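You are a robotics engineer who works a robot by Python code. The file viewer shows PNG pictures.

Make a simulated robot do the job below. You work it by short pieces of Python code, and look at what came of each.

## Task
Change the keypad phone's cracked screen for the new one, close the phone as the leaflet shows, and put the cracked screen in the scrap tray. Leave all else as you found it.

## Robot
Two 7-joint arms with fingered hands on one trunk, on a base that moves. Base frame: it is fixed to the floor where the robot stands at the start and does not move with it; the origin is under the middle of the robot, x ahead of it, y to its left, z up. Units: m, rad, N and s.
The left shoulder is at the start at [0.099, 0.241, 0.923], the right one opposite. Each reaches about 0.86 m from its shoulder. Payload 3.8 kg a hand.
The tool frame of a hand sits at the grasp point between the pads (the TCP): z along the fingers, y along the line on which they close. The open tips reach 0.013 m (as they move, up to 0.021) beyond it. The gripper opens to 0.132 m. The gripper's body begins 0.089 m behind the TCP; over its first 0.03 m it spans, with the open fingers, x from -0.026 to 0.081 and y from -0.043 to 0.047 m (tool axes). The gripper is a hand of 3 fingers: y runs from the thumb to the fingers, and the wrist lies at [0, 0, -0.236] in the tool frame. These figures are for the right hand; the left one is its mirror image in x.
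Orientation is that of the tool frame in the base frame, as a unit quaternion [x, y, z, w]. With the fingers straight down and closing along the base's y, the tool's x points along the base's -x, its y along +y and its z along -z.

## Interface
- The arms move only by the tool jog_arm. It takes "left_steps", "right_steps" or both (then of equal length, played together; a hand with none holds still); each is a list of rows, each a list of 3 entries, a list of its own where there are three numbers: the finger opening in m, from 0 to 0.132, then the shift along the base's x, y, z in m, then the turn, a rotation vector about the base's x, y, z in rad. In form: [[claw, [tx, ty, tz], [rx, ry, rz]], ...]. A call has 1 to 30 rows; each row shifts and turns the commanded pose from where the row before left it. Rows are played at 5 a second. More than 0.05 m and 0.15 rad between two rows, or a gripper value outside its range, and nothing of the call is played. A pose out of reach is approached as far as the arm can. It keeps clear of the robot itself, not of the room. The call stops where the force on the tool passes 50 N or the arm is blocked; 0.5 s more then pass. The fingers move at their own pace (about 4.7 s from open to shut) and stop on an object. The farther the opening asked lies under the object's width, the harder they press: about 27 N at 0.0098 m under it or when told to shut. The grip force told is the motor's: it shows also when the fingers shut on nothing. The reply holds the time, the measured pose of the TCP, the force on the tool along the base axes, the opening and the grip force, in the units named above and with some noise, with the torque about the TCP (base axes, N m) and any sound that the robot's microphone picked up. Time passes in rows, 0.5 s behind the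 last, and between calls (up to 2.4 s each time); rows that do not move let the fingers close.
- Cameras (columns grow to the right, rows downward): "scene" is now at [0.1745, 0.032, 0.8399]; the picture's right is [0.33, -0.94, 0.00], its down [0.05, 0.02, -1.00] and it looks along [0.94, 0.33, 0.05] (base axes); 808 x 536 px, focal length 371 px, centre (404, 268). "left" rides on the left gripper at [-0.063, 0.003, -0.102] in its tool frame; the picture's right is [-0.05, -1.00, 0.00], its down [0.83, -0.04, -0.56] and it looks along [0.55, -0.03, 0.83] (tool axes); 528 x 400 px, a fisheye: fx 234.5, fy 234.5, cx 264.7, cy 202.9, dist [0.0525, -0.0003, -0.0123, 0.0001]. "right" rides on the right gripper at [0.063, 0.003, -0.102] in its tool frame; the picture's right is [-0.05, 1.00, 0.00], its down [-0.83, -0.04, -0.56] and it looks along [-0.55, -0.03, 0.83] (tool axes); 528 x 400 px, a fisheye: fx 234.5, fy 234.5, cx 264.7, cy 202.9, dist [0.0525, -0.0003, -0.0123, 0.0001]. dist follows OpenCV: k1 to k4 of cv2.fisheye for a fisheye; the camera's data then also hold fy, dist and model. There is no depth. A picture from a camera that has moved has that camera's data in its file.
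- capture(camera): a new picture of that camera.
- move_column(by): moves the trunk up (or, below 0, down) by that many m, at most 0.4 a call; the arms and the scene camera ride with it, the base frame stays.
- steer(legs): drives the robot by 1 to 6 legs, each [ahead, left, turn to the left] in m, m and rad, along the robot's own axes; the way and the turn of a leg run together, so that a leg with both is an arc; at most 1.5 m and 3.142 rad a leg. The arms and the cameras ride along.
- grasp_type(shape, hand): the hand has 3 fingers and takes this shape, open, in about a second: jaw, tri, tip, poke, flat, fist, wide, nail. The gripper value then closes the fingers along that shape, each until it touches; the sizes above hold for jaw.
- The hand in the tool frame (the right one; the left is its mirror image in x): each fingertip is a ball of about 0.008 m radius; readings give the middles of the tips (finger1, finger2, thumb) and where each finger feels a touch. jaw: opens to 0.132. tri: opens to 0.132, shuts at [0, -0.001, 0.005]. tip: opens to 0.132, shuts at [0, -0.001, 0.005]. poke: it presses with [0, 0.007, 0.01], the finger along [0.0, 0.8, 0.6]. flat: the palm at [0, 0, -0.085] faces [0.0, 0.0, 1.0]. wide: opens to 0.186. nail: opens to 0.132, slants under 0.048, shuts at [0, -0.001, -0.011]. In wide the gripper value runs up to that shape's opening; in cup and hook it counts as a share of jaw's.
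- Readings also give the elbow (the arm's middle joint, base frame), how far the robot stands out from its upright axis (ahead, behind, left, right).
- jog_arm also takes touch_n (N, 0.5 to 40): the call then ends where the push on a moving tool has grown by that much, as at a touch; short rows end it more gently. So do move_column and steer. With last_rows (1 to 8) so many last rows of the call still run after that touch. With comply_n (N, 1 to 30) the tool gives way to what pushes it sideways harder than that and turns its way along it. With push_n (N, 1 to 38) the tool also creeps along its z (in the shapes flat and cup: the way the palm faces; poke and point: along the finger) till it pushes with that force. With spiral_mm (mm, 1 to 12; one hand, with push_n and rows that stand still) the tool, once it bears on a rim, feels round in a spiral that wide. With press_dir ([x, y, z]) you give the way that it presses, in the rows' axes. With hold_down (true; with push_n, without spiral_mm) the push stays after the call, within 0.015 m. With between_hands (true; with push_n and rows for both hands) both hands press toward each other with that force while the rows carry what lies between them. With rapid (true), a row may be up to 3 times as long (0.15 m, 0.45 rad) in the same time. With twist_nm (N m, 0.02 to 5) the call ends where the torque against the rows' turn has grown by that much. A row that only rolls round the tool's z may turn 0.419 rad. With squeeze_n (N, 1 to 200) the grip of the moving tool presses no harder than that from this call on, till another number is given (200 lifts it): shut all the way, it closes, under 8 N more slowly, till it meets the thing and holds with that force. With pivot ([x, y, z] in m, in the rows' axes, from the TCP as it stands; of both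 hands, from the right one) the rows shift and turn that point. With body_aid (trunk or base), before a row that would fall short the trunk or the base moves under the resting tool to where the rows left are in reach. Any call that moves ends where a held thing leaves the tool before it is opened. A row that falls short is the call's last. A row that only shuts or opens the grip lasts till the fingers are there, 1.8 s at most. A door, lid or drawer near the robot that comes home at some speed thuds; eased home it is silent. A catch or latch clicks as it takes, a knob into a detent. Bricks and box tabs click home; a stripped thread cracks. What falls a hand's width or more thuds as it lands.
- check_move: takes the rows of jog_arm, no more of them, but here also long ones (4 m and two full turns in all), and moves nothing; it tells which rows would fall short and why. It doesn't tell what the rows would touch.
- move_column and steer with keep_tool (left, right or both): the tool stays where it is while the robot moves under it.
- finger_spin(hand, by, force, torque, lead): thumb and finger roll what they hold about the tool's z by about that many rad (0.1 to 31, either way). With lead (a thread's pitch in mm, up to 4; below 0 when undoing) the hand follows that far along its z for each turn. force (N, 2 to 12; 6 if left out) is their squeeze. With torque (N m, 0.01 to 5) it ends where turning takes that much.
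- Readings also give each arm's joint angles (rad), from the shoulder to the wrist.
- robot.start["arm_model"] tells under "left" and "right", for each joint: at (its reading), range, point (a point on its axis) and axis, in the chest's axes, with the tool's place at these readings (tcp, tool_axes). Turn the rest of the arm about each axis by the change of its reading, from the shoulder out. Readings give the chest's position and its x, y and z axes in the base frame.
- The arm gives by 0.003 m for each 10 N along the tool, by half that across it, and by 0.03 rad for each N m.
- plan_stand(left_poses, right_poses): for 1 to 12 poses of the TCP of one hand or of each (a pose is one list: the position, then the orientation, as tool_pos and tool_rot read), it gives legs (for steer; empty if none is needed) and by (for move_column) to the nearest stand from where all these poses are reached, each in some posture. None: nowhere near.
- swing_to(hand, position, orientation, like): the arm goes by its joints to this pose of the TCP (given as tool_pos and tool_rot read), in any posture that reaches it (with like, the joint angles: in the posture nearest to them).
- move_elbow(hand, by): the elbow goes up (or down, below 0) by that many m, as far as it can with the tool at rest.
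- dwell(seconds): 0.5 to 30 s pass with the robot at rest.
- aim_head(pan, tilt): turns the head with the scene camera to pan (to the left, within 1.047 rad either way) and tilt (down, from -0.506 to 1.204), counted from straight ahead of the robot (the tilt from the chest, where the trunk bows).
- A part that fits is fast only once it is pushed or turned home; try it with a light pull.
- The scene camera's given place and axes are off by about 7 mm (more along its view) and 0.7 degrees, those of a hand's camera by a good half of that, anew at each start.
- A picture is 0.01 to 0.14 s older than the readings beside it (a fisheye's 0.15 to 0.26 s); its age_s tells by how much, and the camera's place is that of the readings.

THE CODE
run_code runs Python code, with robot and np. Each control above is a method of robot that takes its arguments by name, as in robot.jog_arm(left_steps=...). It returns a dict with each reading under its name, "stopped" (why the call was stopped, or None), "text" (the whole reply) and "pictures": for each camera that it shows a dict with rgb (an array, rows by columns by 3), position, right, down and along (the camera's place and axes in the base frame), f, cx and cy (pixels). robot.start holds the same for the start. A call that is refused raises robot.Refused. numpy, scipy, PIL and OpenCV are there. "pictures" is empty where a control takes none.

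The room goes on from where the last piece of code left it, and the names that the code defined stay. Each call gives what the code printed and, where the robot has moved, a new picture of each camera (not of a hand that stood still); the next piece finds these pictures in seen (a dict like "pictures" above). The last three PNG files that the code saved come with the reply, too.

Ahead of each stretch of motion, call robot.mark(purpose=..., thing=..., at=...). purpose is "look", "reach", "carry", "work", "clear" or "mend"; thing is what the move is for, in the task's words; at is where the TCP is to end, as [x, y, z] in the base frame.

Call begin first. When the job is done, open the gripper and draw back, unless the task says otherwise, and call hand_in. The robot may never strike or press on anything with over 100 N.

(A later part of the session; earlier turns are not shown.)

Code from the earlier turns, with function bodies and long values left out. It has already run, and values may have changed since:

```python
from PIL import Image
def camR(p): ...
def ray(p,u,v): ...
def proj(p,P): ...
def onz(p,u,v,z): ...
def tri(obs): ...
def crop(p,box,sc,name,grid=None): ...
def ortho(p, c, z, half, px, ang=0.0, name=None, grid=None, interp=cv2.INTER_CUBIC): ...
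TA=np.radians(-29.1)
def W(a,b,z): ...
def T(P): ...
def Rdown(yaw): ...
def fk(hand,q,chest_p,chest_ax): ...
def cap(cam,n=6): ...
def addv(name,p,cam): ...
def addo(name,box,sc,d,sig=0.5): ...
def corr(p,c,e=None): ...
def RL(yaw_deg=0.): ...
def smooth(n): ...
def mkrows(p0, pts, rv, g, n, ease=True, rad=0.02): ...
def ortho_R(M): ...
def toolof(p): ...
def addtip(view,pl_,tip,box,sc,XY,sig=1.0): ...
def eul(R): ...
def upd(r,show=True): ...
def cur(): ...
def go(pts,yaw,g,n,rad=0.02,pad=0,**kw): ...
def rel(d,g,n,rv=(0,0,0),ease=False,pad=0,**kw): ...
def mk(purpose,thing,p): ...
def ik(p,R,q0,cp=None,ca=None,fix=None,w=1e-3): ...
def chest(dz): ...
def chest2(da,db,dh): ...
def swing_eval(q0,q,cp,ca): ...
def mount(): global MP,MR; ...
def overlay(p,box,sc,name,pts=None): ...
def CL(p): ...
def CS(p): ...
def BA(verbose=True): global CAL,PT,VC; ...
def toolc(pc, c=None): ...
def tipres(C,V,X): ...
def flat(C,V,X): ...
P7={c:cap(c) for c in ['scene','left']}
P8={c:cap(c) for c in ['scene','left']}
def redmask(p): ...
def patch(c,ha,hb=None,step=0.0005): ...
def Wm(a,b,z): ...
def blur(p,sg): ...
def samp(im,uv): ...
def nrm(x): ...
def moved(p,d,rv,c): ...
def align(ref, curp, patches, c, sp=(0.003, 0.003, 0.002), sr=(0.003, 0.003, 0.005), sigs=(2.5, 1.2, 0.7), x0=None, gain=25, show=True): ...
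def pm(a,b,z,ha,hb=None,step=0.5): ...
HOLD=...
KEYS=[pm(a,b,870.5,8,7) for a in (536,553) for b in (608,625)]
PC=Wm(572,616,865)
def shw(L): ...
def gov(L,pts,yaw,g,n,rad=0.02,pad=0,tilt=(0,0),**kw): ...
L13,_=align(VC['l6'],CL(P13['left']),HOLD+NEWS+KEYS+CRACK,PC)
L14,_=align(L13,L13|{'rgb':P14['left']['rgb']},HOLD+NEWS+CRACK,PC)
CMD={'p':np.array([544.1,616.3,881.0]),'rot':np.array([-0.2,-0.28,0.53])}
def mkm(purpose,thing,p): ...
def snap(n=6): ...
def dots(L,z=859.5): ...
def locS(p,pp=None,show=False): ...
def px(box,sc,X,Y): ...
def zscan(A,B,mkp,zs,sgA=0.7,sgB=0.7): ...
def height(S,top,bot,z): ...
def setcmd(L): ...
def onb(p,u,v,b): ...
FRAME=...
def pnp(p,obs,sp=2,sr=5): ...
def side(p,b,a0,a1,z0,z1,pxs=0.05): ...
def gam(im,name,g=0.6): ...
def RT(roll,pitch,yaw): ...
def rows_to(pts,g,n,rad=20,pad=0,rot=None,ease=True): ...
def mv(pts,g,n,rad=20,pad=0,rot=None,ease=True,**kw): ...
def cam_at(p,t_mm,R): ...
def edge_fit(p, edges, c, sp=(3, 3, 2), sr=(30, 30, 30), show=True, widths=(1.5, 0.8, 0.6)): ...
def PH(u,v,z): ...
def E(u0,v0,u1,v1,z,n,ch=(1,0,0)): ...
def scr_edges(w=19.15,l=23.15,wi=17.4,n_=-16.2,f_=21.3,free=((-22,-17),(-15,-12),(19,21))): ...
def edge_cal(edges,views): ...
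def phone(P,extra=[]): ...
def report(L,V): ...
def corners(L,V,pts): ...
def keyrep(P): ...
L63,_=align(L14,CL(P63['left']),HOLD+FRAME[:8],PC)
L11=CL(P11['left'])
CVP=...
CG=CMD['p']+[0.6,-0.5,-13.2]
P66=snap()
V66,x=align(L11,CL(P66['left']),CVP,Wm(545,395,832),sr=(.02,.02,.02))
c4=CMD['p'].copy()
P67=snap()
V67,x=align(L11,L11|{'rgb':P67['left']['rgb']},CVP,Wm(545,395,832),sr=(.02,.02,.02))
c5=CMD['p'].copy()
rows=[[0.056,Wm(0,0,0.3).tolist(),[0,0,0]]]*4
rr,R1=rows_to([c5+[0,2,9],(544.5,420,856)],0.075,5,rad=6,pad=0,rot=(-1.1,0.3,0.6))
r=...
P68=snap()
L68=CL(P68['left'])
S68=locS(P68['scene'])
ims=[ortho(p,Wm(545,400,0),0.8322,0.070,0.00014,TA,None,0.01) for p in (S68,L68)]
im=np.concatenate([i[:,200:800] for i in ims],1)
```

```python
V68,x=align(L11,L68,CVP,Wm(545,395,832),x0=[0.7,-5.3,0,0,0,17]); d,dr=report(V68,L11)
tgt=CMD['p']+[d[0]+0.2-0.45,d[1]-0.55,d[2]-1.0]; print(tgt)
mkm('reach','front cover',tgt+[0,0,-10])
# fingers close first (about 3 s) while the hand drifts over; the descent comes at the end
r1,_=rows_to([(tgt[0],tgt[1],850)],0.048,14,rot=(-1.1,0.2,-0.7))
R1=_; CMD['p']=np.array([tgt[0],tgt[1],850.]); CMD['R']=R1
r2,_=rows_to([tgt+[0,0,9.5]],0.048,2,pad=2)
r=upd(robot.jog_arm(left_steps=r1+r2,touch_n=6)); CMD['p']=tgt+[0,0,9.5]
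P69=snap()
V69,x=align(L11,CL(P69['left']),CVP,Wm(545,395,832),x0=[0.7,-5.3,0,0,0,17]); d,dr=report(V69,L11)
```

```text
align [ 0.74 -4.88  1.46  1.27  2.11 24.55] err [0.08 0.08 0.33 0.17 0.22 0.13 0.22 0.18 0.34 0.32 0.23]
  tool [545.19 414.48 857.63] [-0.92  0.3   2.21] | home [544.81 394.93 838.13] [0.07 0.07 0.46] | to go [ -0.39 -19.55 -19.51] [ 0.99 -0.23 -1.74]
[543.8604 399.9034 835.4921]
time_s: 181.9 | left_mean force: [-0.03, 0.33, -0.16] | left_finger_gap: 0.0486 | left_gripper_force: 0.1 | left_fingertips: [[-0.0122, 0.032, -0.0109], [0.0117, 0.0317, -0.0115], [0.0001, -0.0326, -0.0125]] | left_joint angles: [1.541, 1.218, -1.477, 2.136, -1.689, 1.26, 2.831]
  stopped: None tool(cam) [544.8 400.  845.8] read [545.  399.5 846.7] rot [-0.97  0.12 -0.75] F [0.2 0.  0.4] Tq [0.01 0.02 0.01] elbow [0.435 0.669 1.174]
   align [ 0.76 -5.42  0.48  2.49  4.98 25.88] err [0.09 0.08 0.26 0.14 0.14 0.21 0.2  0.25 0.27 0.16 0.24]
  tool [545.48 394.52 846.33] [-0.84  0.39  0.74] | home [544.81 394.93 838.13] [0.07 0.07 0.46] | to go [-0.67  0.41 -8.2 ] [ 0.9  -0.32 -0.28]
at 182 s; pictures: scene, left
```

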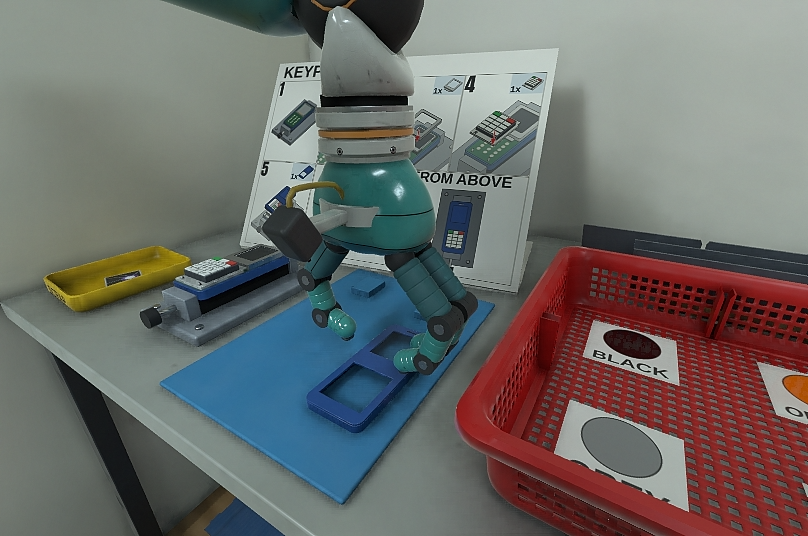

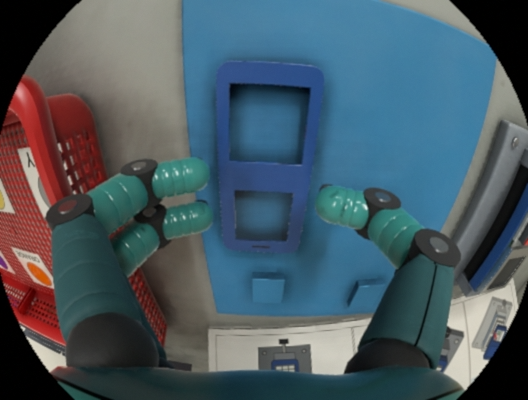

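```python
CG2=CMD['p']+[-0.4,0.1,-20.0]
mkm('reach','front cover',CG2)
r=mv([CG2],0.048,6,pad=3,rot=(-1.1,0.1,-0.9),touch_n=4)
P70=snap()
V70,x=align(L11,CL(P70['left']),CVP,Wm(545,395,832),x0=[0.7,-5.3,0.5,2,4,25]); d,dr=report(V70,L11)
crop(P70['scene'],(300,300,470,440),7,'s70.png',10)
```

```text
time_s: 183.9 | left_mean force: [0.3, -0.01, -0.04] | left_finger_gap: 0.0486 | left_gripper_force: 0.1 | left_fingertips: [[-0.0122, 0.032, -0.0109], [0.0117, 0.0317, -0.0115], [0.0001, -0.0326, -0.0125]] | left_joint angles: [1.527, 1.201, -1.517, 2.126, -1.731, 1.223, 2.843]
  stopped: None tool(cam) [543.9 401.3 826.7] read [543.3 399.3 825.9] rot [-0.96  0.21 -0.72] F [ 0.4 -0.1  0.2] Tq [0.   0.01 0.02] elbow [0.435 0.665 1.163]
   align [ 0.32 -6.69 -0.87  4.38  2.12 24.12] err [0.05 0.11 0.59 0.18 0.18 0.19 0.13 0.23 0.33 0.17 0.25]
  tool [544.03 394.64 825.9 ] [-0.72  0.32  0.66] | home [544.81 394.93 838.13] [0.07 0.07 0.46] | to go [ 0.78  0.29 12.23] [ 0.78 -0.25 -0.2 ]
at 184 s; pictures: scene, left, s70.png
```

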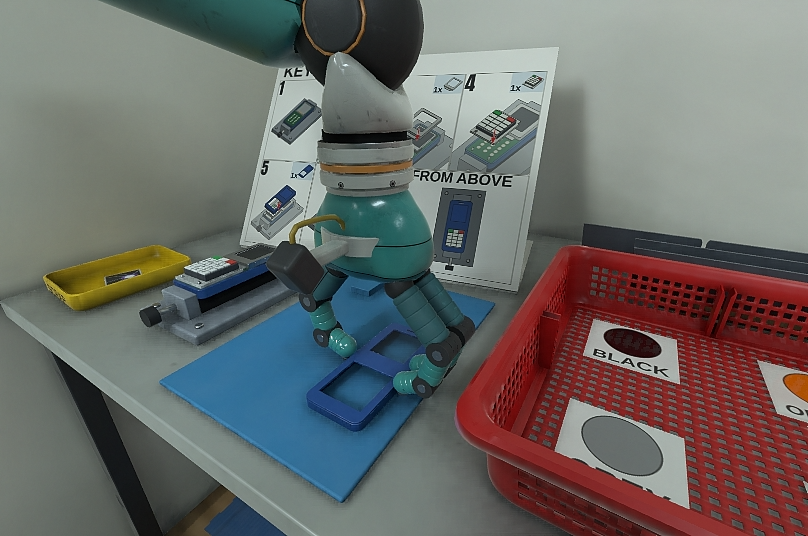

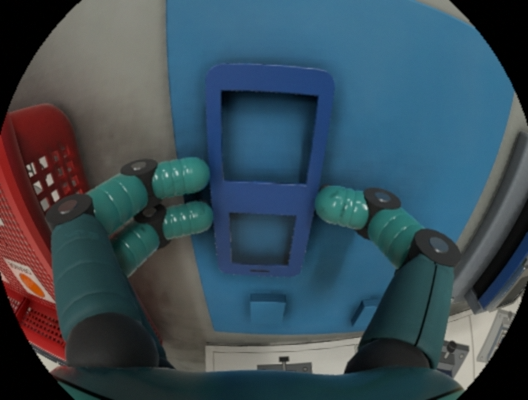

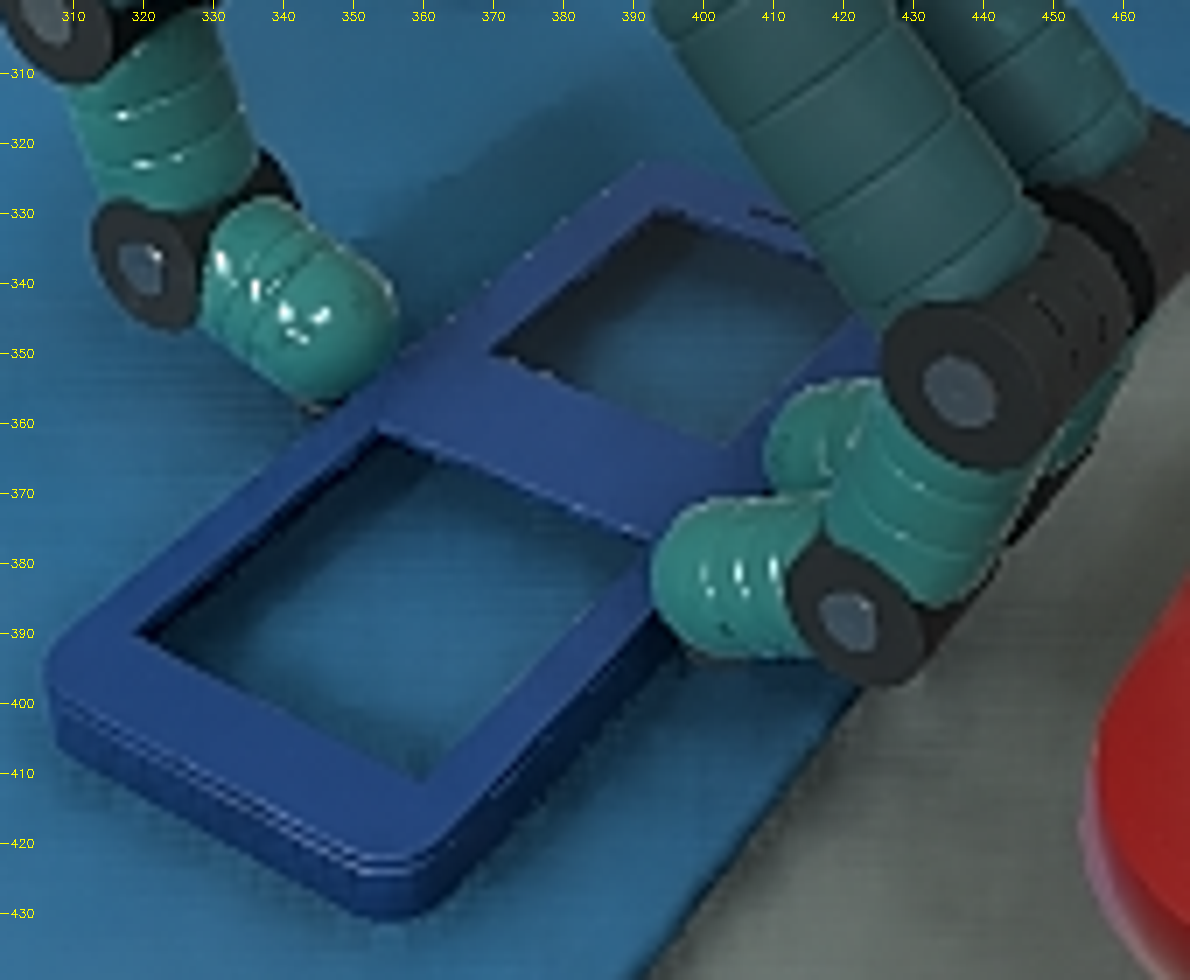

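```python
r=mv([CG2+[0.3,0,0]],0.036,1,pad=5,squeeze_n=10)
P71=snap()
V71,x=align(L11,V70|{'rgb':P71['left']['rgb']},CVP,Wm(545,395,832),sr=(.02,.02,.02)); report(V71,L11)
crop(P71['scene'],(300,300,470,440),7,'s71.png',10)
```

```text
time_s: 185.7 | left_mean force: [-0.81, -0.68, 1.7] | left_finger_gap: 0.0421 | left_gripper_force: 10.0 | left_fingertips: [[-0.0113, 0.0288, -0.0116], [0.0119, 0.0283, -0.0107], [-0.0002, -0.0321, -0.0121]] | left_touch: [[-0.0122, 0.025, -0.0048], [0.0116, 0.0253, -0.0034], [0.0001, -0.0263, -0.0028]] | left_joint angles: [1.527, 1.203, -1.515, 2.122, -1.728, 1.222, 2.838]
  stopped: None tool(cam) [544.1 399.5 826.1] read [544.  400.2 825.4] rot [-0.96  0.19 -0.71] F [ 0.3 -0.7  2.2] Tq [-0.03  0.04  0.03] elbow [0.434 0.662 1.165]
   align [ 0.26 -0.29  0.46 -0.82 -3.87  4.74] err [0.06 0.08 0.92 0.21 0.46 0.3  0.28 0.19 0.3  0.16 0.3 ]
  tool [544.31 394.35 826.35] [-0.76  0.1   0.93] | home [544.81 394.93 838.13] [0.07 0.07 0.46] | to go [ 0.49  0.59 11.78] [ 0.83 -0.03 -0.47]
at 186 s; pictures: scene, left, s71.png
```

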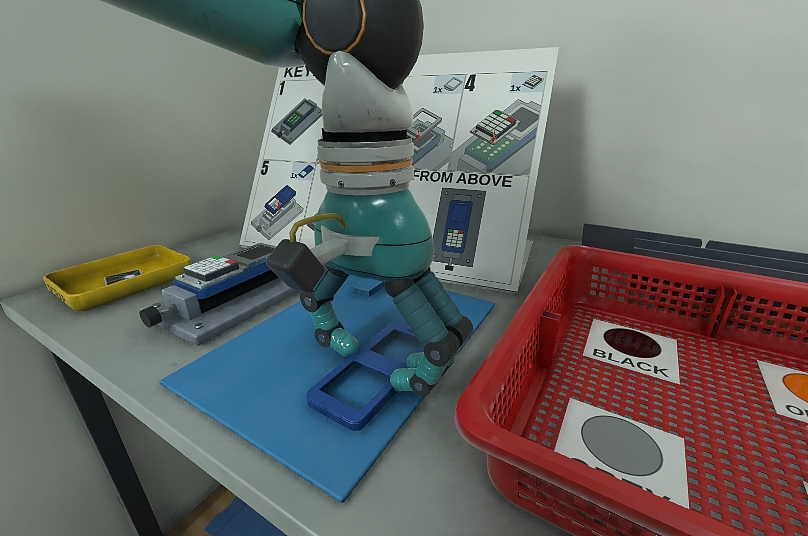

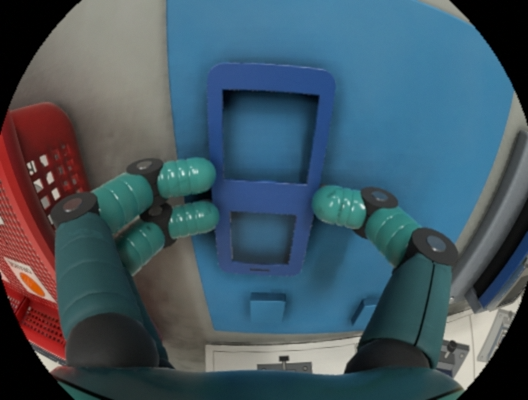

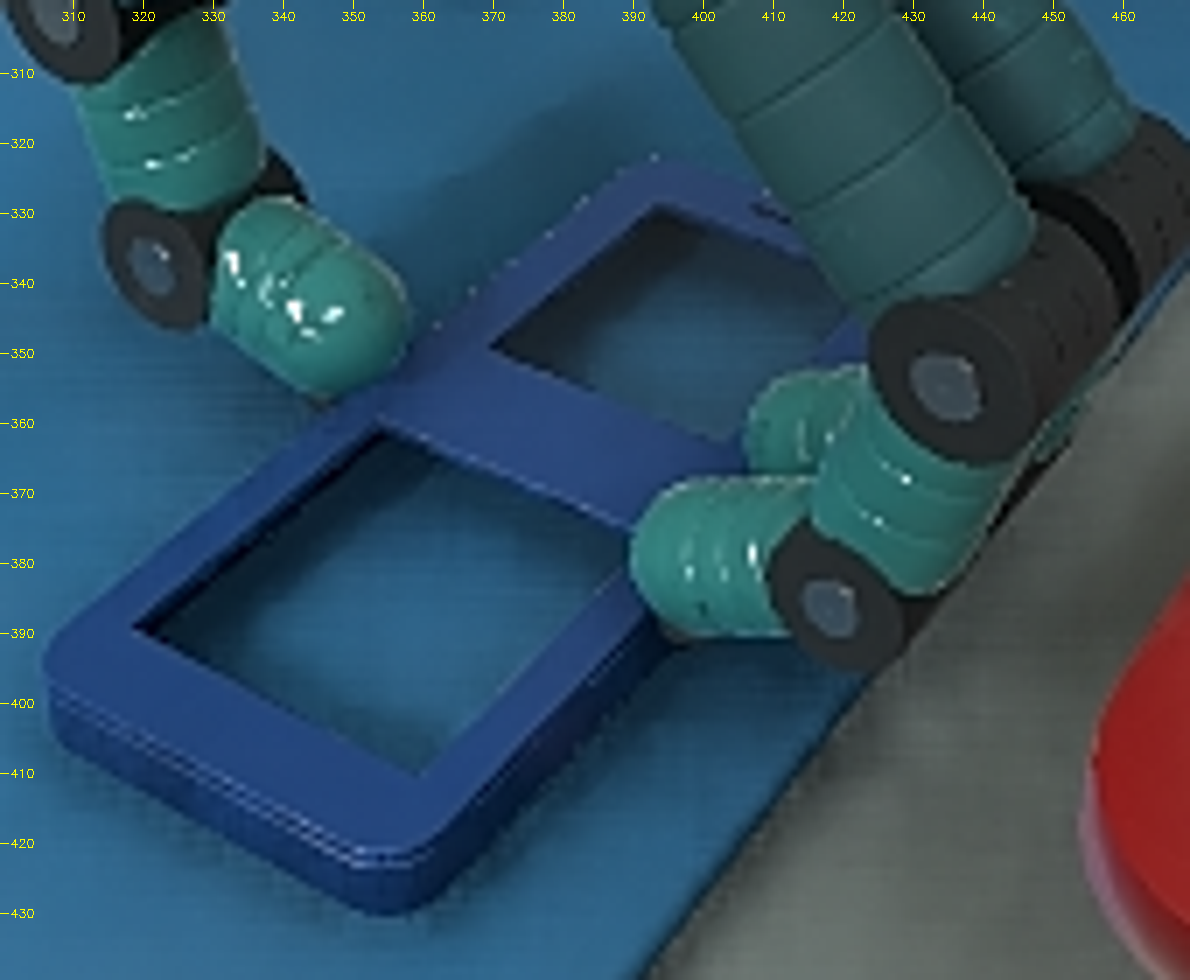

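```python
mkm('carry','front cover',(572,616,861.5))
c6=CMD['p'].copy()
r=mv([c6+[0,0,10]],0.036,4,pad=2)
P72=snap()
V72,x=align(L11,V70|{'rgb':P72['left']['rgb']},CVP,Wm(545,395,832),sr=(.02,.02,.02)); report(V72,L11)
crop(P72['scene'],(300,290,470,430),7,'s72.png',10)
```

```text
time_s: 187.0 | left_mean force: [-0.31, -0.23, 0.12] | left_finger_gap: 0.0417 | left_gripper_force: 10.4 | left_fingertips: [[-0.0113, 0.0288, -0.0116], [0.0119, 0.0283, -0.0107], [-0.0002, -0.0321, -0.0121]] | left_touch: [[-0.0121, 0.0253, -0.0035], [0.0113, 0.0251, -0.0037], [0.0014, -0.0267, -0.003]] | left_joint angles: [1.541, 1.211, -1.503, 2.133, -1.709, 1.237, 2.838]
  stopped: None tool(cam) [543.2 400.  835. ] read [543.6 400.4 835.5] rot [-0.97  0.3  -0.63] F [0.3 0.2 0.1] Tq [-0.03  0.02  0.01] elbow [0.437 0.669 1.169]
   align [  0.33  -0.1    0.49 -30.94   4.07   4.01] err [0.13 0.23 1.23 0.22 0.57 0.26 0.99 0.22 0.36 0.17 0.24]
  tool [544.33 394.35 826.4 ] [-2.49  0.57  0.89] | home [544.81 394.93 838.13] [0.07 0.07 0.46] | to go [ 0.47  0.58 11.72] [ 2.55 -0.5  -0.43]
at 187 s; pictures: scene, left, s72.png
```

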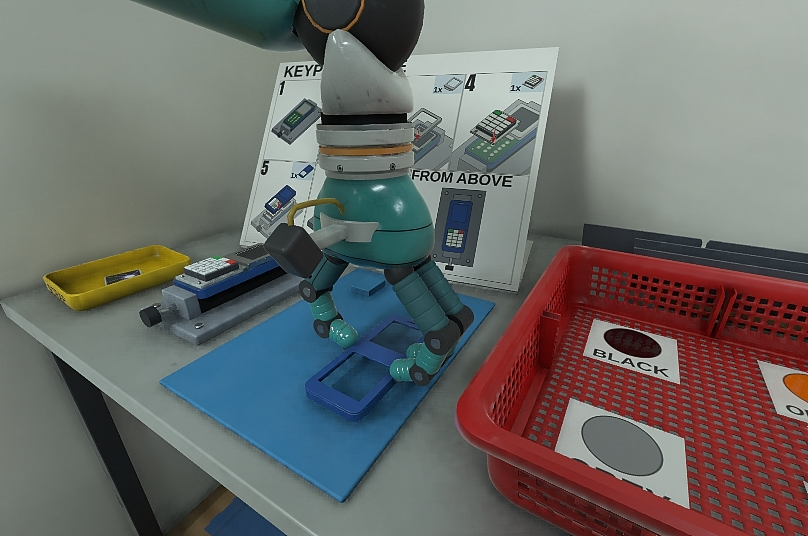

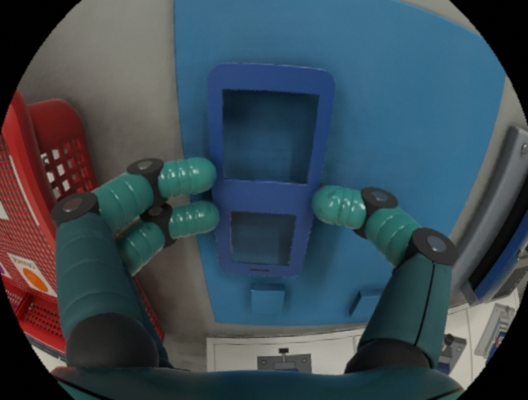

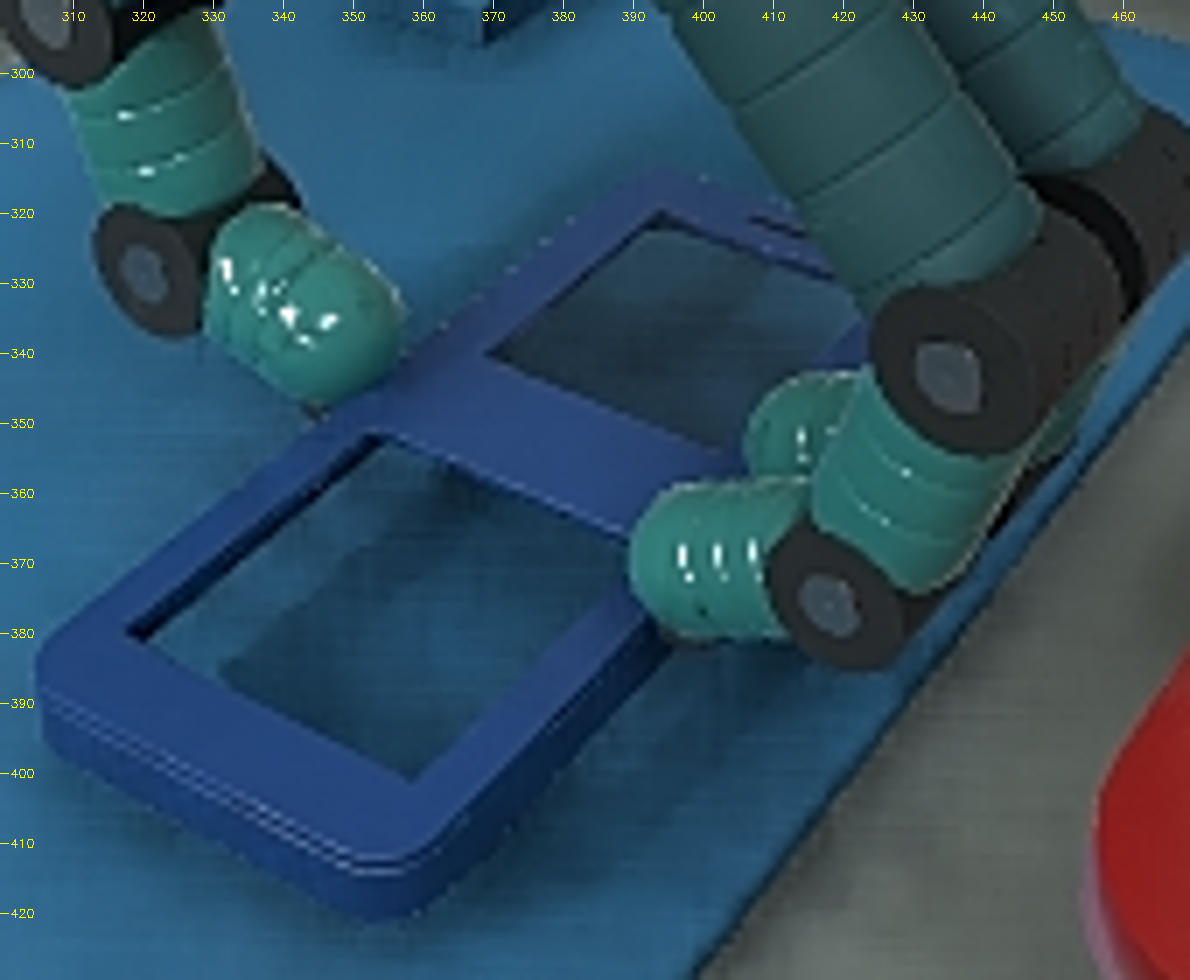

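```python
r=mv([(c6[0],c6[1]+15,890),(571.6,615.8,893),(571.6,615.8,877)],0.036,19,rad=30,pad=3,rot=(-1.1,0.1,0.7))
P73=snap()
Image.fromarray(P73['left']['rgb'].astype(np.uint8)).resize((1584,1200),Image.BICUBIC).save('l73.png')
crop(P73['scene'],(150,210,300,310),8,'s73.png')
```

```text
time_s: 191.5 | left_mean force: [0.01, -0.03, -0.23] | left_finger_gap: 0.0416 | left_gripper_force: 9.6 | left_fingertips: [[-0.0113, 0.0288, -0.0116], [0.0119, 0.0283, -0.0107], [0.0003, -0.0321, -0.0112]] | left_touch: [[-0.0119, 0.0249, -0.0035], [0.0111, 0.0248, -0.0034], [0.0005, -0.0256, -0.0039]] | left_joint angles: [1.45, 1.663, -1.456, 1.887, -1.452, 1.201, 2.115]
  stopped: None tool(cam) [572.3 616.  878.2] read [571.6 616.1 879.1] rot [-0.71  0.33  0.66] F [-0.5 -0.6  0. ] Tq [-0.03  0.01  0.02] elbow [0.32  0.734 1.221]
at 192 s; pictures: scene, left, l73.png, s73.png
```

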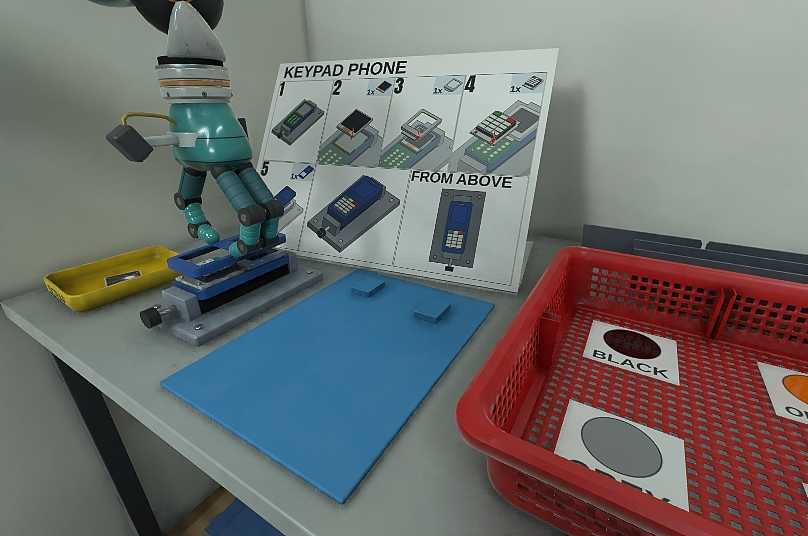

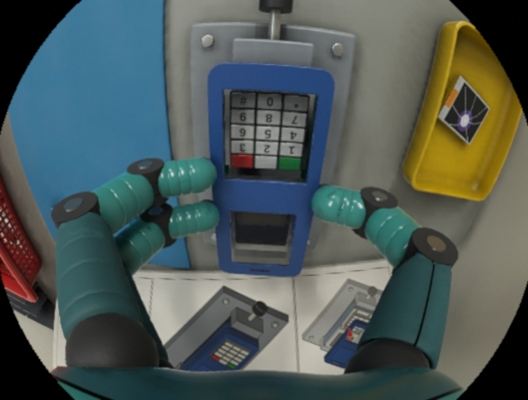

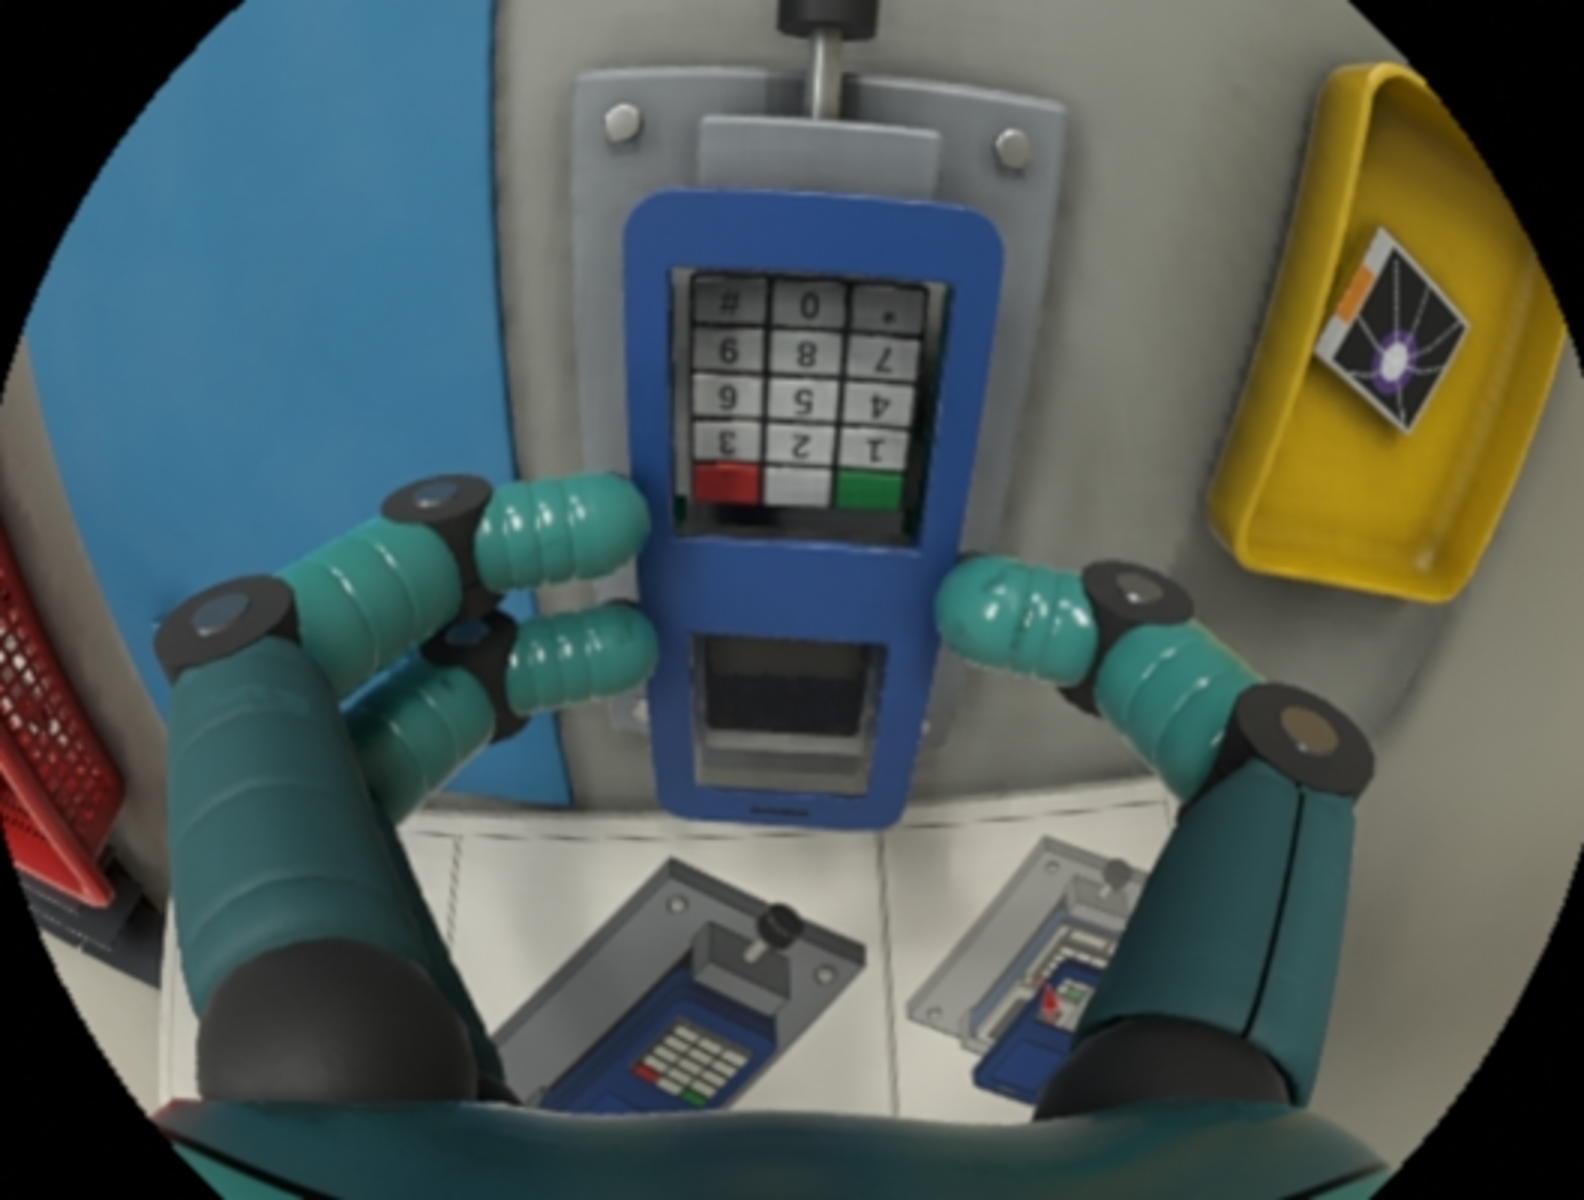

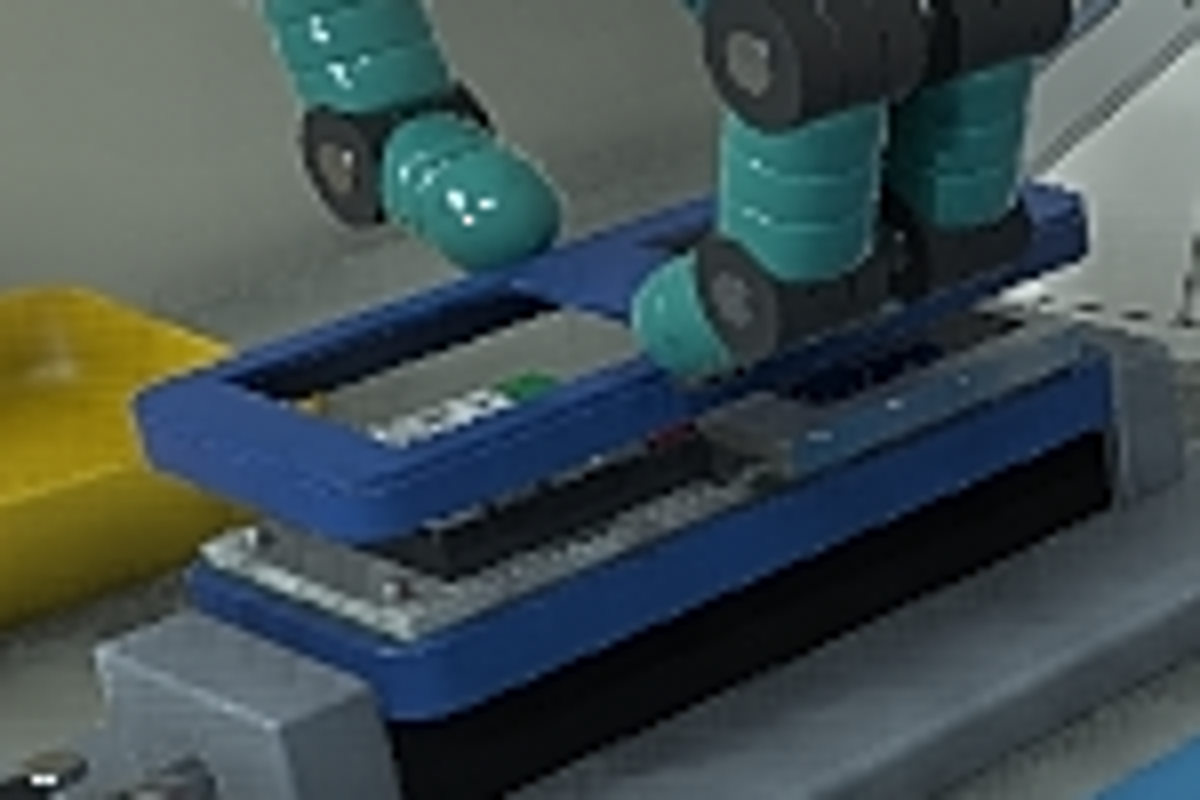

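```python
L13c,_=align(L14,L13,HOLD+FRAME[:8],PC)
L6,_=align(L13c,VC['l6'],HOLD+KEYS,PC); shw(L6)
L7,_=align(L6,CL(P7['left']),HOLD+KEYS,PC); shw(L7)
ch=(-1,0,1); zc=867.8
CE=[E(-85.3,-17,-85.3,17,zc-0.5,(1,0),ch),E(31.9,-16,31.9,16,zc,(-1,0),ch),
    E(-78,25.3,-50,25.3,zc-.5,(0,-1),ch),E(-78,-25.3,-54,-25.3,zc-.5,(0,1),ch),E(0,25.3,24,25.3,zc-.5,(0,-1),ch),E(2,-25.3,24,-25.3,zc-.5,(0,1),ch),
    E(-74.8,-16,-74.8,16,zc,(-1,0),ch),E(-72,19.2,-46,19.2,zc,(0,1),ch),E(-72,-19.2,-46,-19.2,zc,(0,-1),ch),
    E(-16.3,-14,-16.3,14,zc,(-1,0),ch),E(-13,16.9,16,16.9,zc,(0,1),ch),E(-13,-16.9,16,-16.9,zc,(0,-1),ch)]
CE=edge_cal(CE,[L6,L7]); CE=edge_cal(CE,[L6,L7])
CC=Wm(572.5,616.5,867.8); CCO=[(-85,-25,860),(-85,25,860),(32,-25,860),(32,25,860)]
for p in (L6,L7): edge_fit(p,CE,CC)
KEYS2=[pm(a,b,870.5,5.5,6.5) for a in (541,552) for b in (608,625)]
L73,_=align(L6,CL(P73['left']),HOLD+KEYS2,PC)
g=cam_at(P73['left'],(571.5,615.9,861.3),RT(-0.8,0.2,0.8).as_matrix())
V73=edge_fit(g,CE,CC); V73=edge_fit(V73,CE,CC); report(L73,V73); corners(L73,V73,CCO)
L73b,_=align(L63,CL(P73['left']),HOLD+KEYS2,PC); report(L73b,V73)
L73c,_=align(L6,CL(P73['left']),HOLD,PC); report(L73c,V73)
# check of the method on the picture taken when the cover came off
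L8,_=align(L6,CL(P8['left']),HOLD+KEYS2,PC); V8=edge_fit(L7|{'rgb':P8['left']['rgb']},CE,CC); report(L8,V8)
S73=locS(P73['scene']); 
im=np.concatenate([side(S73,591.2,505,640,850,890,0.1),side(VC['s5'],591.2,505,640,850,890,0.1)],0); Image.fromarray(im).save('side.png')
ims=[ortho(p,Wm(572.5,616.5,0),0.8678,0.066,0.00012,TA,None,0.01) for p in (L6,V73)]
im=np.concatenate([i[:,250:850] for i in ims],1); Image.fromarray((255*(im/255.)**0.6).astype(np.uint8)).save('o6.png')
```

```text
align [ 0.01  0.05 -0.03  0.24  0.14  0.86] err [0.22 0.2  0.2  0.09 0.15 0.06 0.11 0.18 0.04 0.09 0.13 0.1  0.17 0.25
 0.13 0.07]
   align [-0.02  0.06  0.11  2.07  0.23  1.79] err [0.27 0.33 0.34 0.39 0.77 0.54 0.13 0.19 0.32 0.32 0.26 0.23]
   tool [572.53 616.25 868.09] [-0.12  0.43  0.32]
   align [-0.62 -0.77  0.07  0.83  1.94  2.63] err [0.15 0.11 0.16 0.06 0.07 0.09 0.12 0.11 0.2  0.15 0.14 0.15]
   tool [572.35 616.5  867.85] [-0.03  0.3   0.31]
0.01 84; 0.24 76; -0.26 70; -0.28 60; -0.32 60; -0.1 54; -0.2 80; 0.01 64; 0.15 64; -0.11 70; 0.01 72; 0.11 72; 
-0.01 84; 0.03 80; 0.0 70; -0.0 60; -0.0 60; 0.01 54; -0.0 80; 0.01 64; 0.01 64; -0.01 70; 0.01 72; 0.0 72; 
   fit [ 0.01  0.01 -0.03 -1.1   0.16 -0.31] edge res [0.01, -0.01, -0.0, -0.05, 0.03, -0.04, 0.04, -0.01, 0.01, 0.02, 0.02, -0.02]
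   fit [-0.01  0.03  0.04 -6.53  0.16  0.34] edge res [-0.0, -0.01, 0.01, -0.01, -0.0, 0.04, -0.02, -0.01, -0.04, -0.01, -0.05, 0.0]
   align [-1.16  0.04 -1.4  -0.14  1.63  3.87] err [0.21 0.14 0.28 0.22 0.25 0.2  0.17 0.09 0.64 0.44 0.46 0.23]
   fit [  0.44   0.14   0.38 -21.89  14.5   -5.42] edge res [0.05, 0.04, -0.0, -0.08, 0.02, 0.0, 0.05, -0.05, -0.21, -0.09, 0.05, 0.1]
   fit [-0.   -0.    0.02  0.79  0.4  -0.11] edge res [0.04, 0.04, -0.01, -0.09, 0.05, -0.05, 0.06, -0.04, -0.21, -0.05, 0.05, 0.08]
  tool [571.14 616.04 876.79] [-0.72  0.42  0.88] | home [571.83 615.91 861.73] [-2.    1.06  0.49] | to go [  0.69  -0.14 -15.07] [-1.28  0.64 -0.39]
   corner (-85, -25) [-0.5  -0.2  13.89]
   corner (-85, 25) [-0.85 -0.22 15.01]
   corner (32, -25) [-0.51  0.58 15.19]
   corner (32, 25) [-0.86  0.57 16.31]
   align [-1.64 -0.03 -0.98 -1.94 -4.79  1.27] err [0.38 0.46 0.41 0.46 0.44 0.31 0.24 0.23 0.66 0.54 0.46 0.34]
  tool [570.58 616.   877.22] [-0.83  0.06  0.73] | home [571.83 615.91 861.73] [-2.    1.06  0.49] | to go [  1.26  -0.09 -15.5 ] [-1.18  1.   -0.24]
   align [-1.13 -0.27 -1.32  3.85  2.26  2.31] err [0.22 0.15 0.27 0.21 0.24 0.16 0.17 0.09]
  tool [571.18 615.69 876.87] [-0.49  0.46  0.79] | home [571.83 615.91 861.73] [-2.    1.06  0.49] | to go [  0.65   0.22 -15.15] [-1.51  0.6  -0.3 ]
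   align [-1.08  0.26 -1.88 -2.37 -1.94  2.18] err [0.2  0.16 0.16 0.23 0.28 0.15 0.17 0.14 0.22 0.24 0.23 0.21]
   fit [ 0.08  0.21 -0.18 -8.31 -0.59  0.21] edge res [-0.2, -0.0, 0.04, 0.01, 0.07, 0.1, -0.15, -0.04, -0.08, -0.05, 0.01, 0.04]
  tool [572.71 616.09 873.31] [-0.3   0.07  0.24] | home [572.43 616.71 867.67] [-0.51  0.27  0.32] | to go [-0.28  0.62 -5.65] [-0.21  0.2   0.08]
at 192 s; pictures: side.png, o6.png
```

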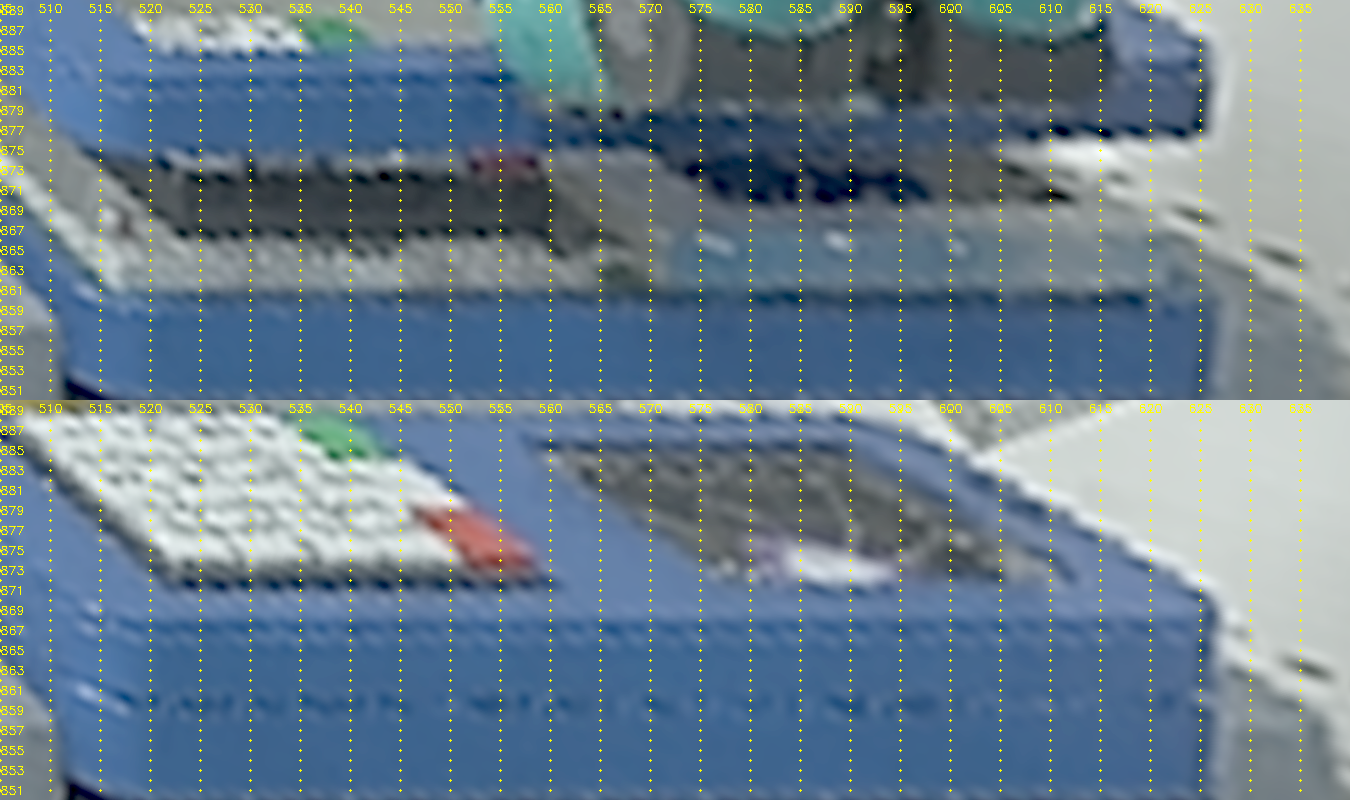

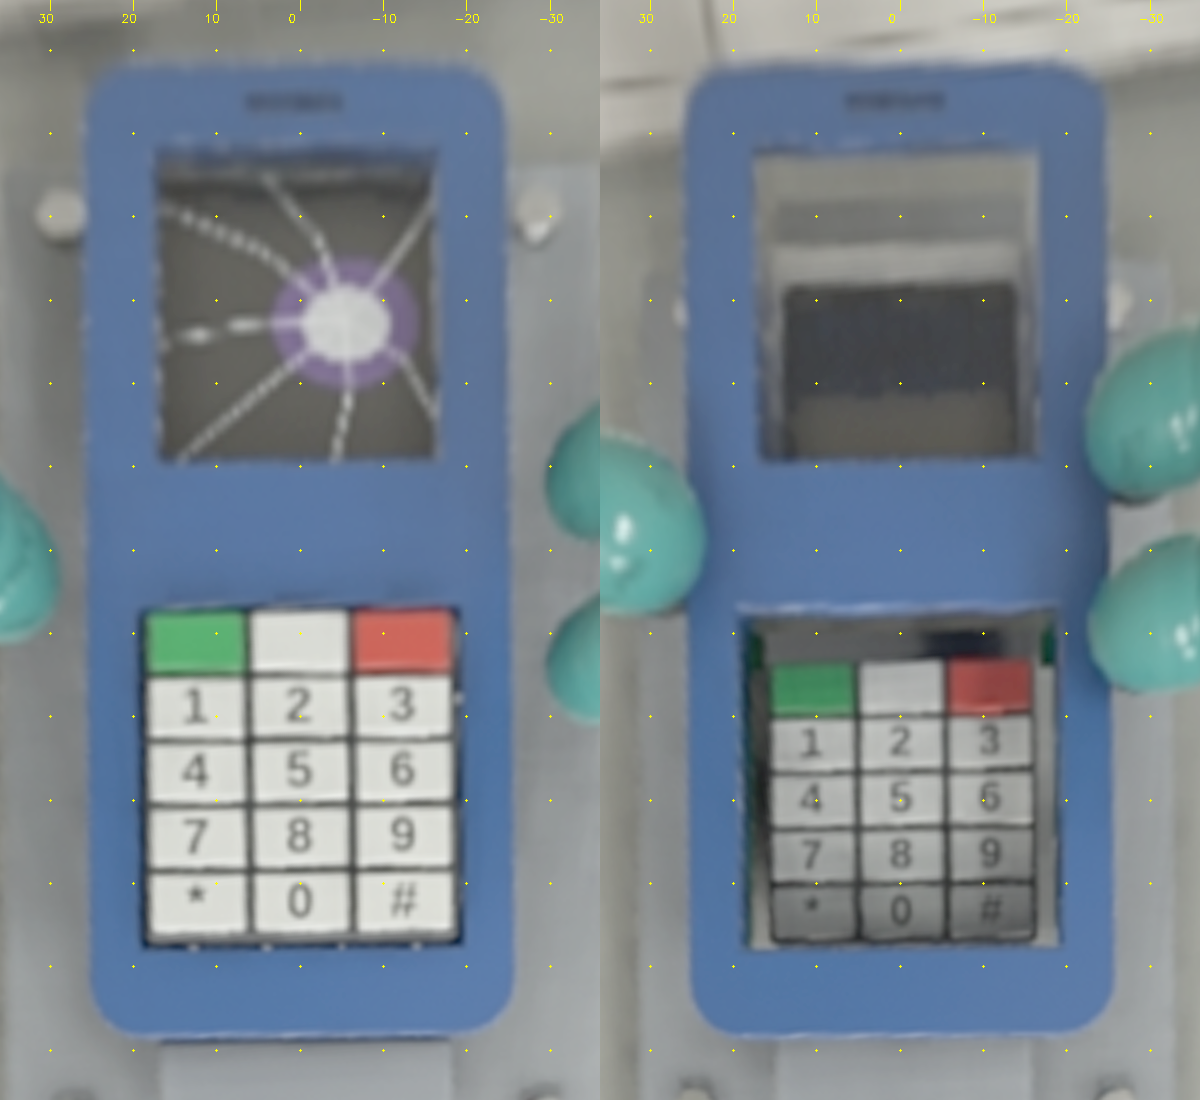

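```python
c7=CMD['p'].copy()
r=mv([c7+[0.6,-0.05,-7.8]],0.036,4,pad=3,rot=(-2.3,0.95,0.37))
P74=snap()
def covrep(P,V0):
    L,_=align(L6,CL(P['left']),HOLD+KEYS2,PC)
    V=edge_fit(V0|{'rgb':P['left']['rgb']},CE,CC); report(L,V); corners(L,V,CCO)
    Lc,_=align(L6,CL(P['left']),HOLD,PC,show=False); report(Lc,V)
    S=locS(P['scene']); im=np.concatenate([side(S,591.2,505,640,850,885,0.1),side(VC['s5'],591.2,505,640,850,885,0.1)],0); Image.fromarray(im).save('side.png')
    return L,V
L74,V74=covrep(P74,V73)
Image.fromarray(P74['left']['rgb'].astype(np.uint8)).resize((1584,1200),Image.BICUBIC).save('l74.png')
crop(P74['scene'],(150,220,300,320),8,'s74.png')
```

```text
time_s: 193.0 | left_mean force: [0.06, 0.18, 0.05] | left_finger_gap: 0.0416 | left_gripper_force: 10.4 | left_fingertips: [[-0.0113, 0.0288, -0.0116], [0.0119, 0.0283, -0.0107], [0.0003, -0.0321, -0.0112]] | left_touch: [[-0.0124, 0.0252, -0.0041], [0.011, 0.0252, -0.0034], [0.0013, -0.0257, -0.003]] | left_joint angles: [1.431, 1.653, -1.459, 1.861, -1.428, 1.18, 2.077]
  stopped: None tool(cam) [571.4 615.5 870.4] read [572.7 615.  869.9] rot [-2.21  0.82  0.25] F [-0.9  0.   0.4] Tq [0.01 0.   0.02] elbow [0.323 0.733 1.218]
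   align [-0.06  0.42 -1.89 -2.32  0.57  2.34] err [0.25 0.14 0.23 0.21 0.23 0.17 0.08 0.19 0.17 0.18 0.26 0.19]
   fit [ 0.03 -0.04 -0.16 12.71  2.56  0.41] edge res [-0.0, -0.03, -0.0, -0.04, -0.01, 0.11, 0.01, 0.05, 0.02, 0.05, -0.06, 0.09]
  tool [571.39 615.96 868.56] [-2.34  0.85  0.39] | home [571.84 615.95 861.56] [-1.28  1.2   0.52] | to go [ 0.45 -0.01 -6.99] [1.07 0.35 0.13]
   corner (-85, -25) [-0.49  0.1   7.1 ]
   corner (-85, 25) [-0.39  0.09  6.17]
   corner (32, -25) [-0.49 -0.13  7.81]
   corner (32, 25) [-0.39 -0.14  6.88]
  tool [571.53 615.62 868.81] [-2.01  0.95  0.34] | home [571.84 615.95 861.56] [-1.28  1.2   0.52] | to go [ 0.31  0.33 -7.25] [0.74 0.25 0.18]
at 193 s; pictures: scene, left, side.png, l74.png, s74.png
```

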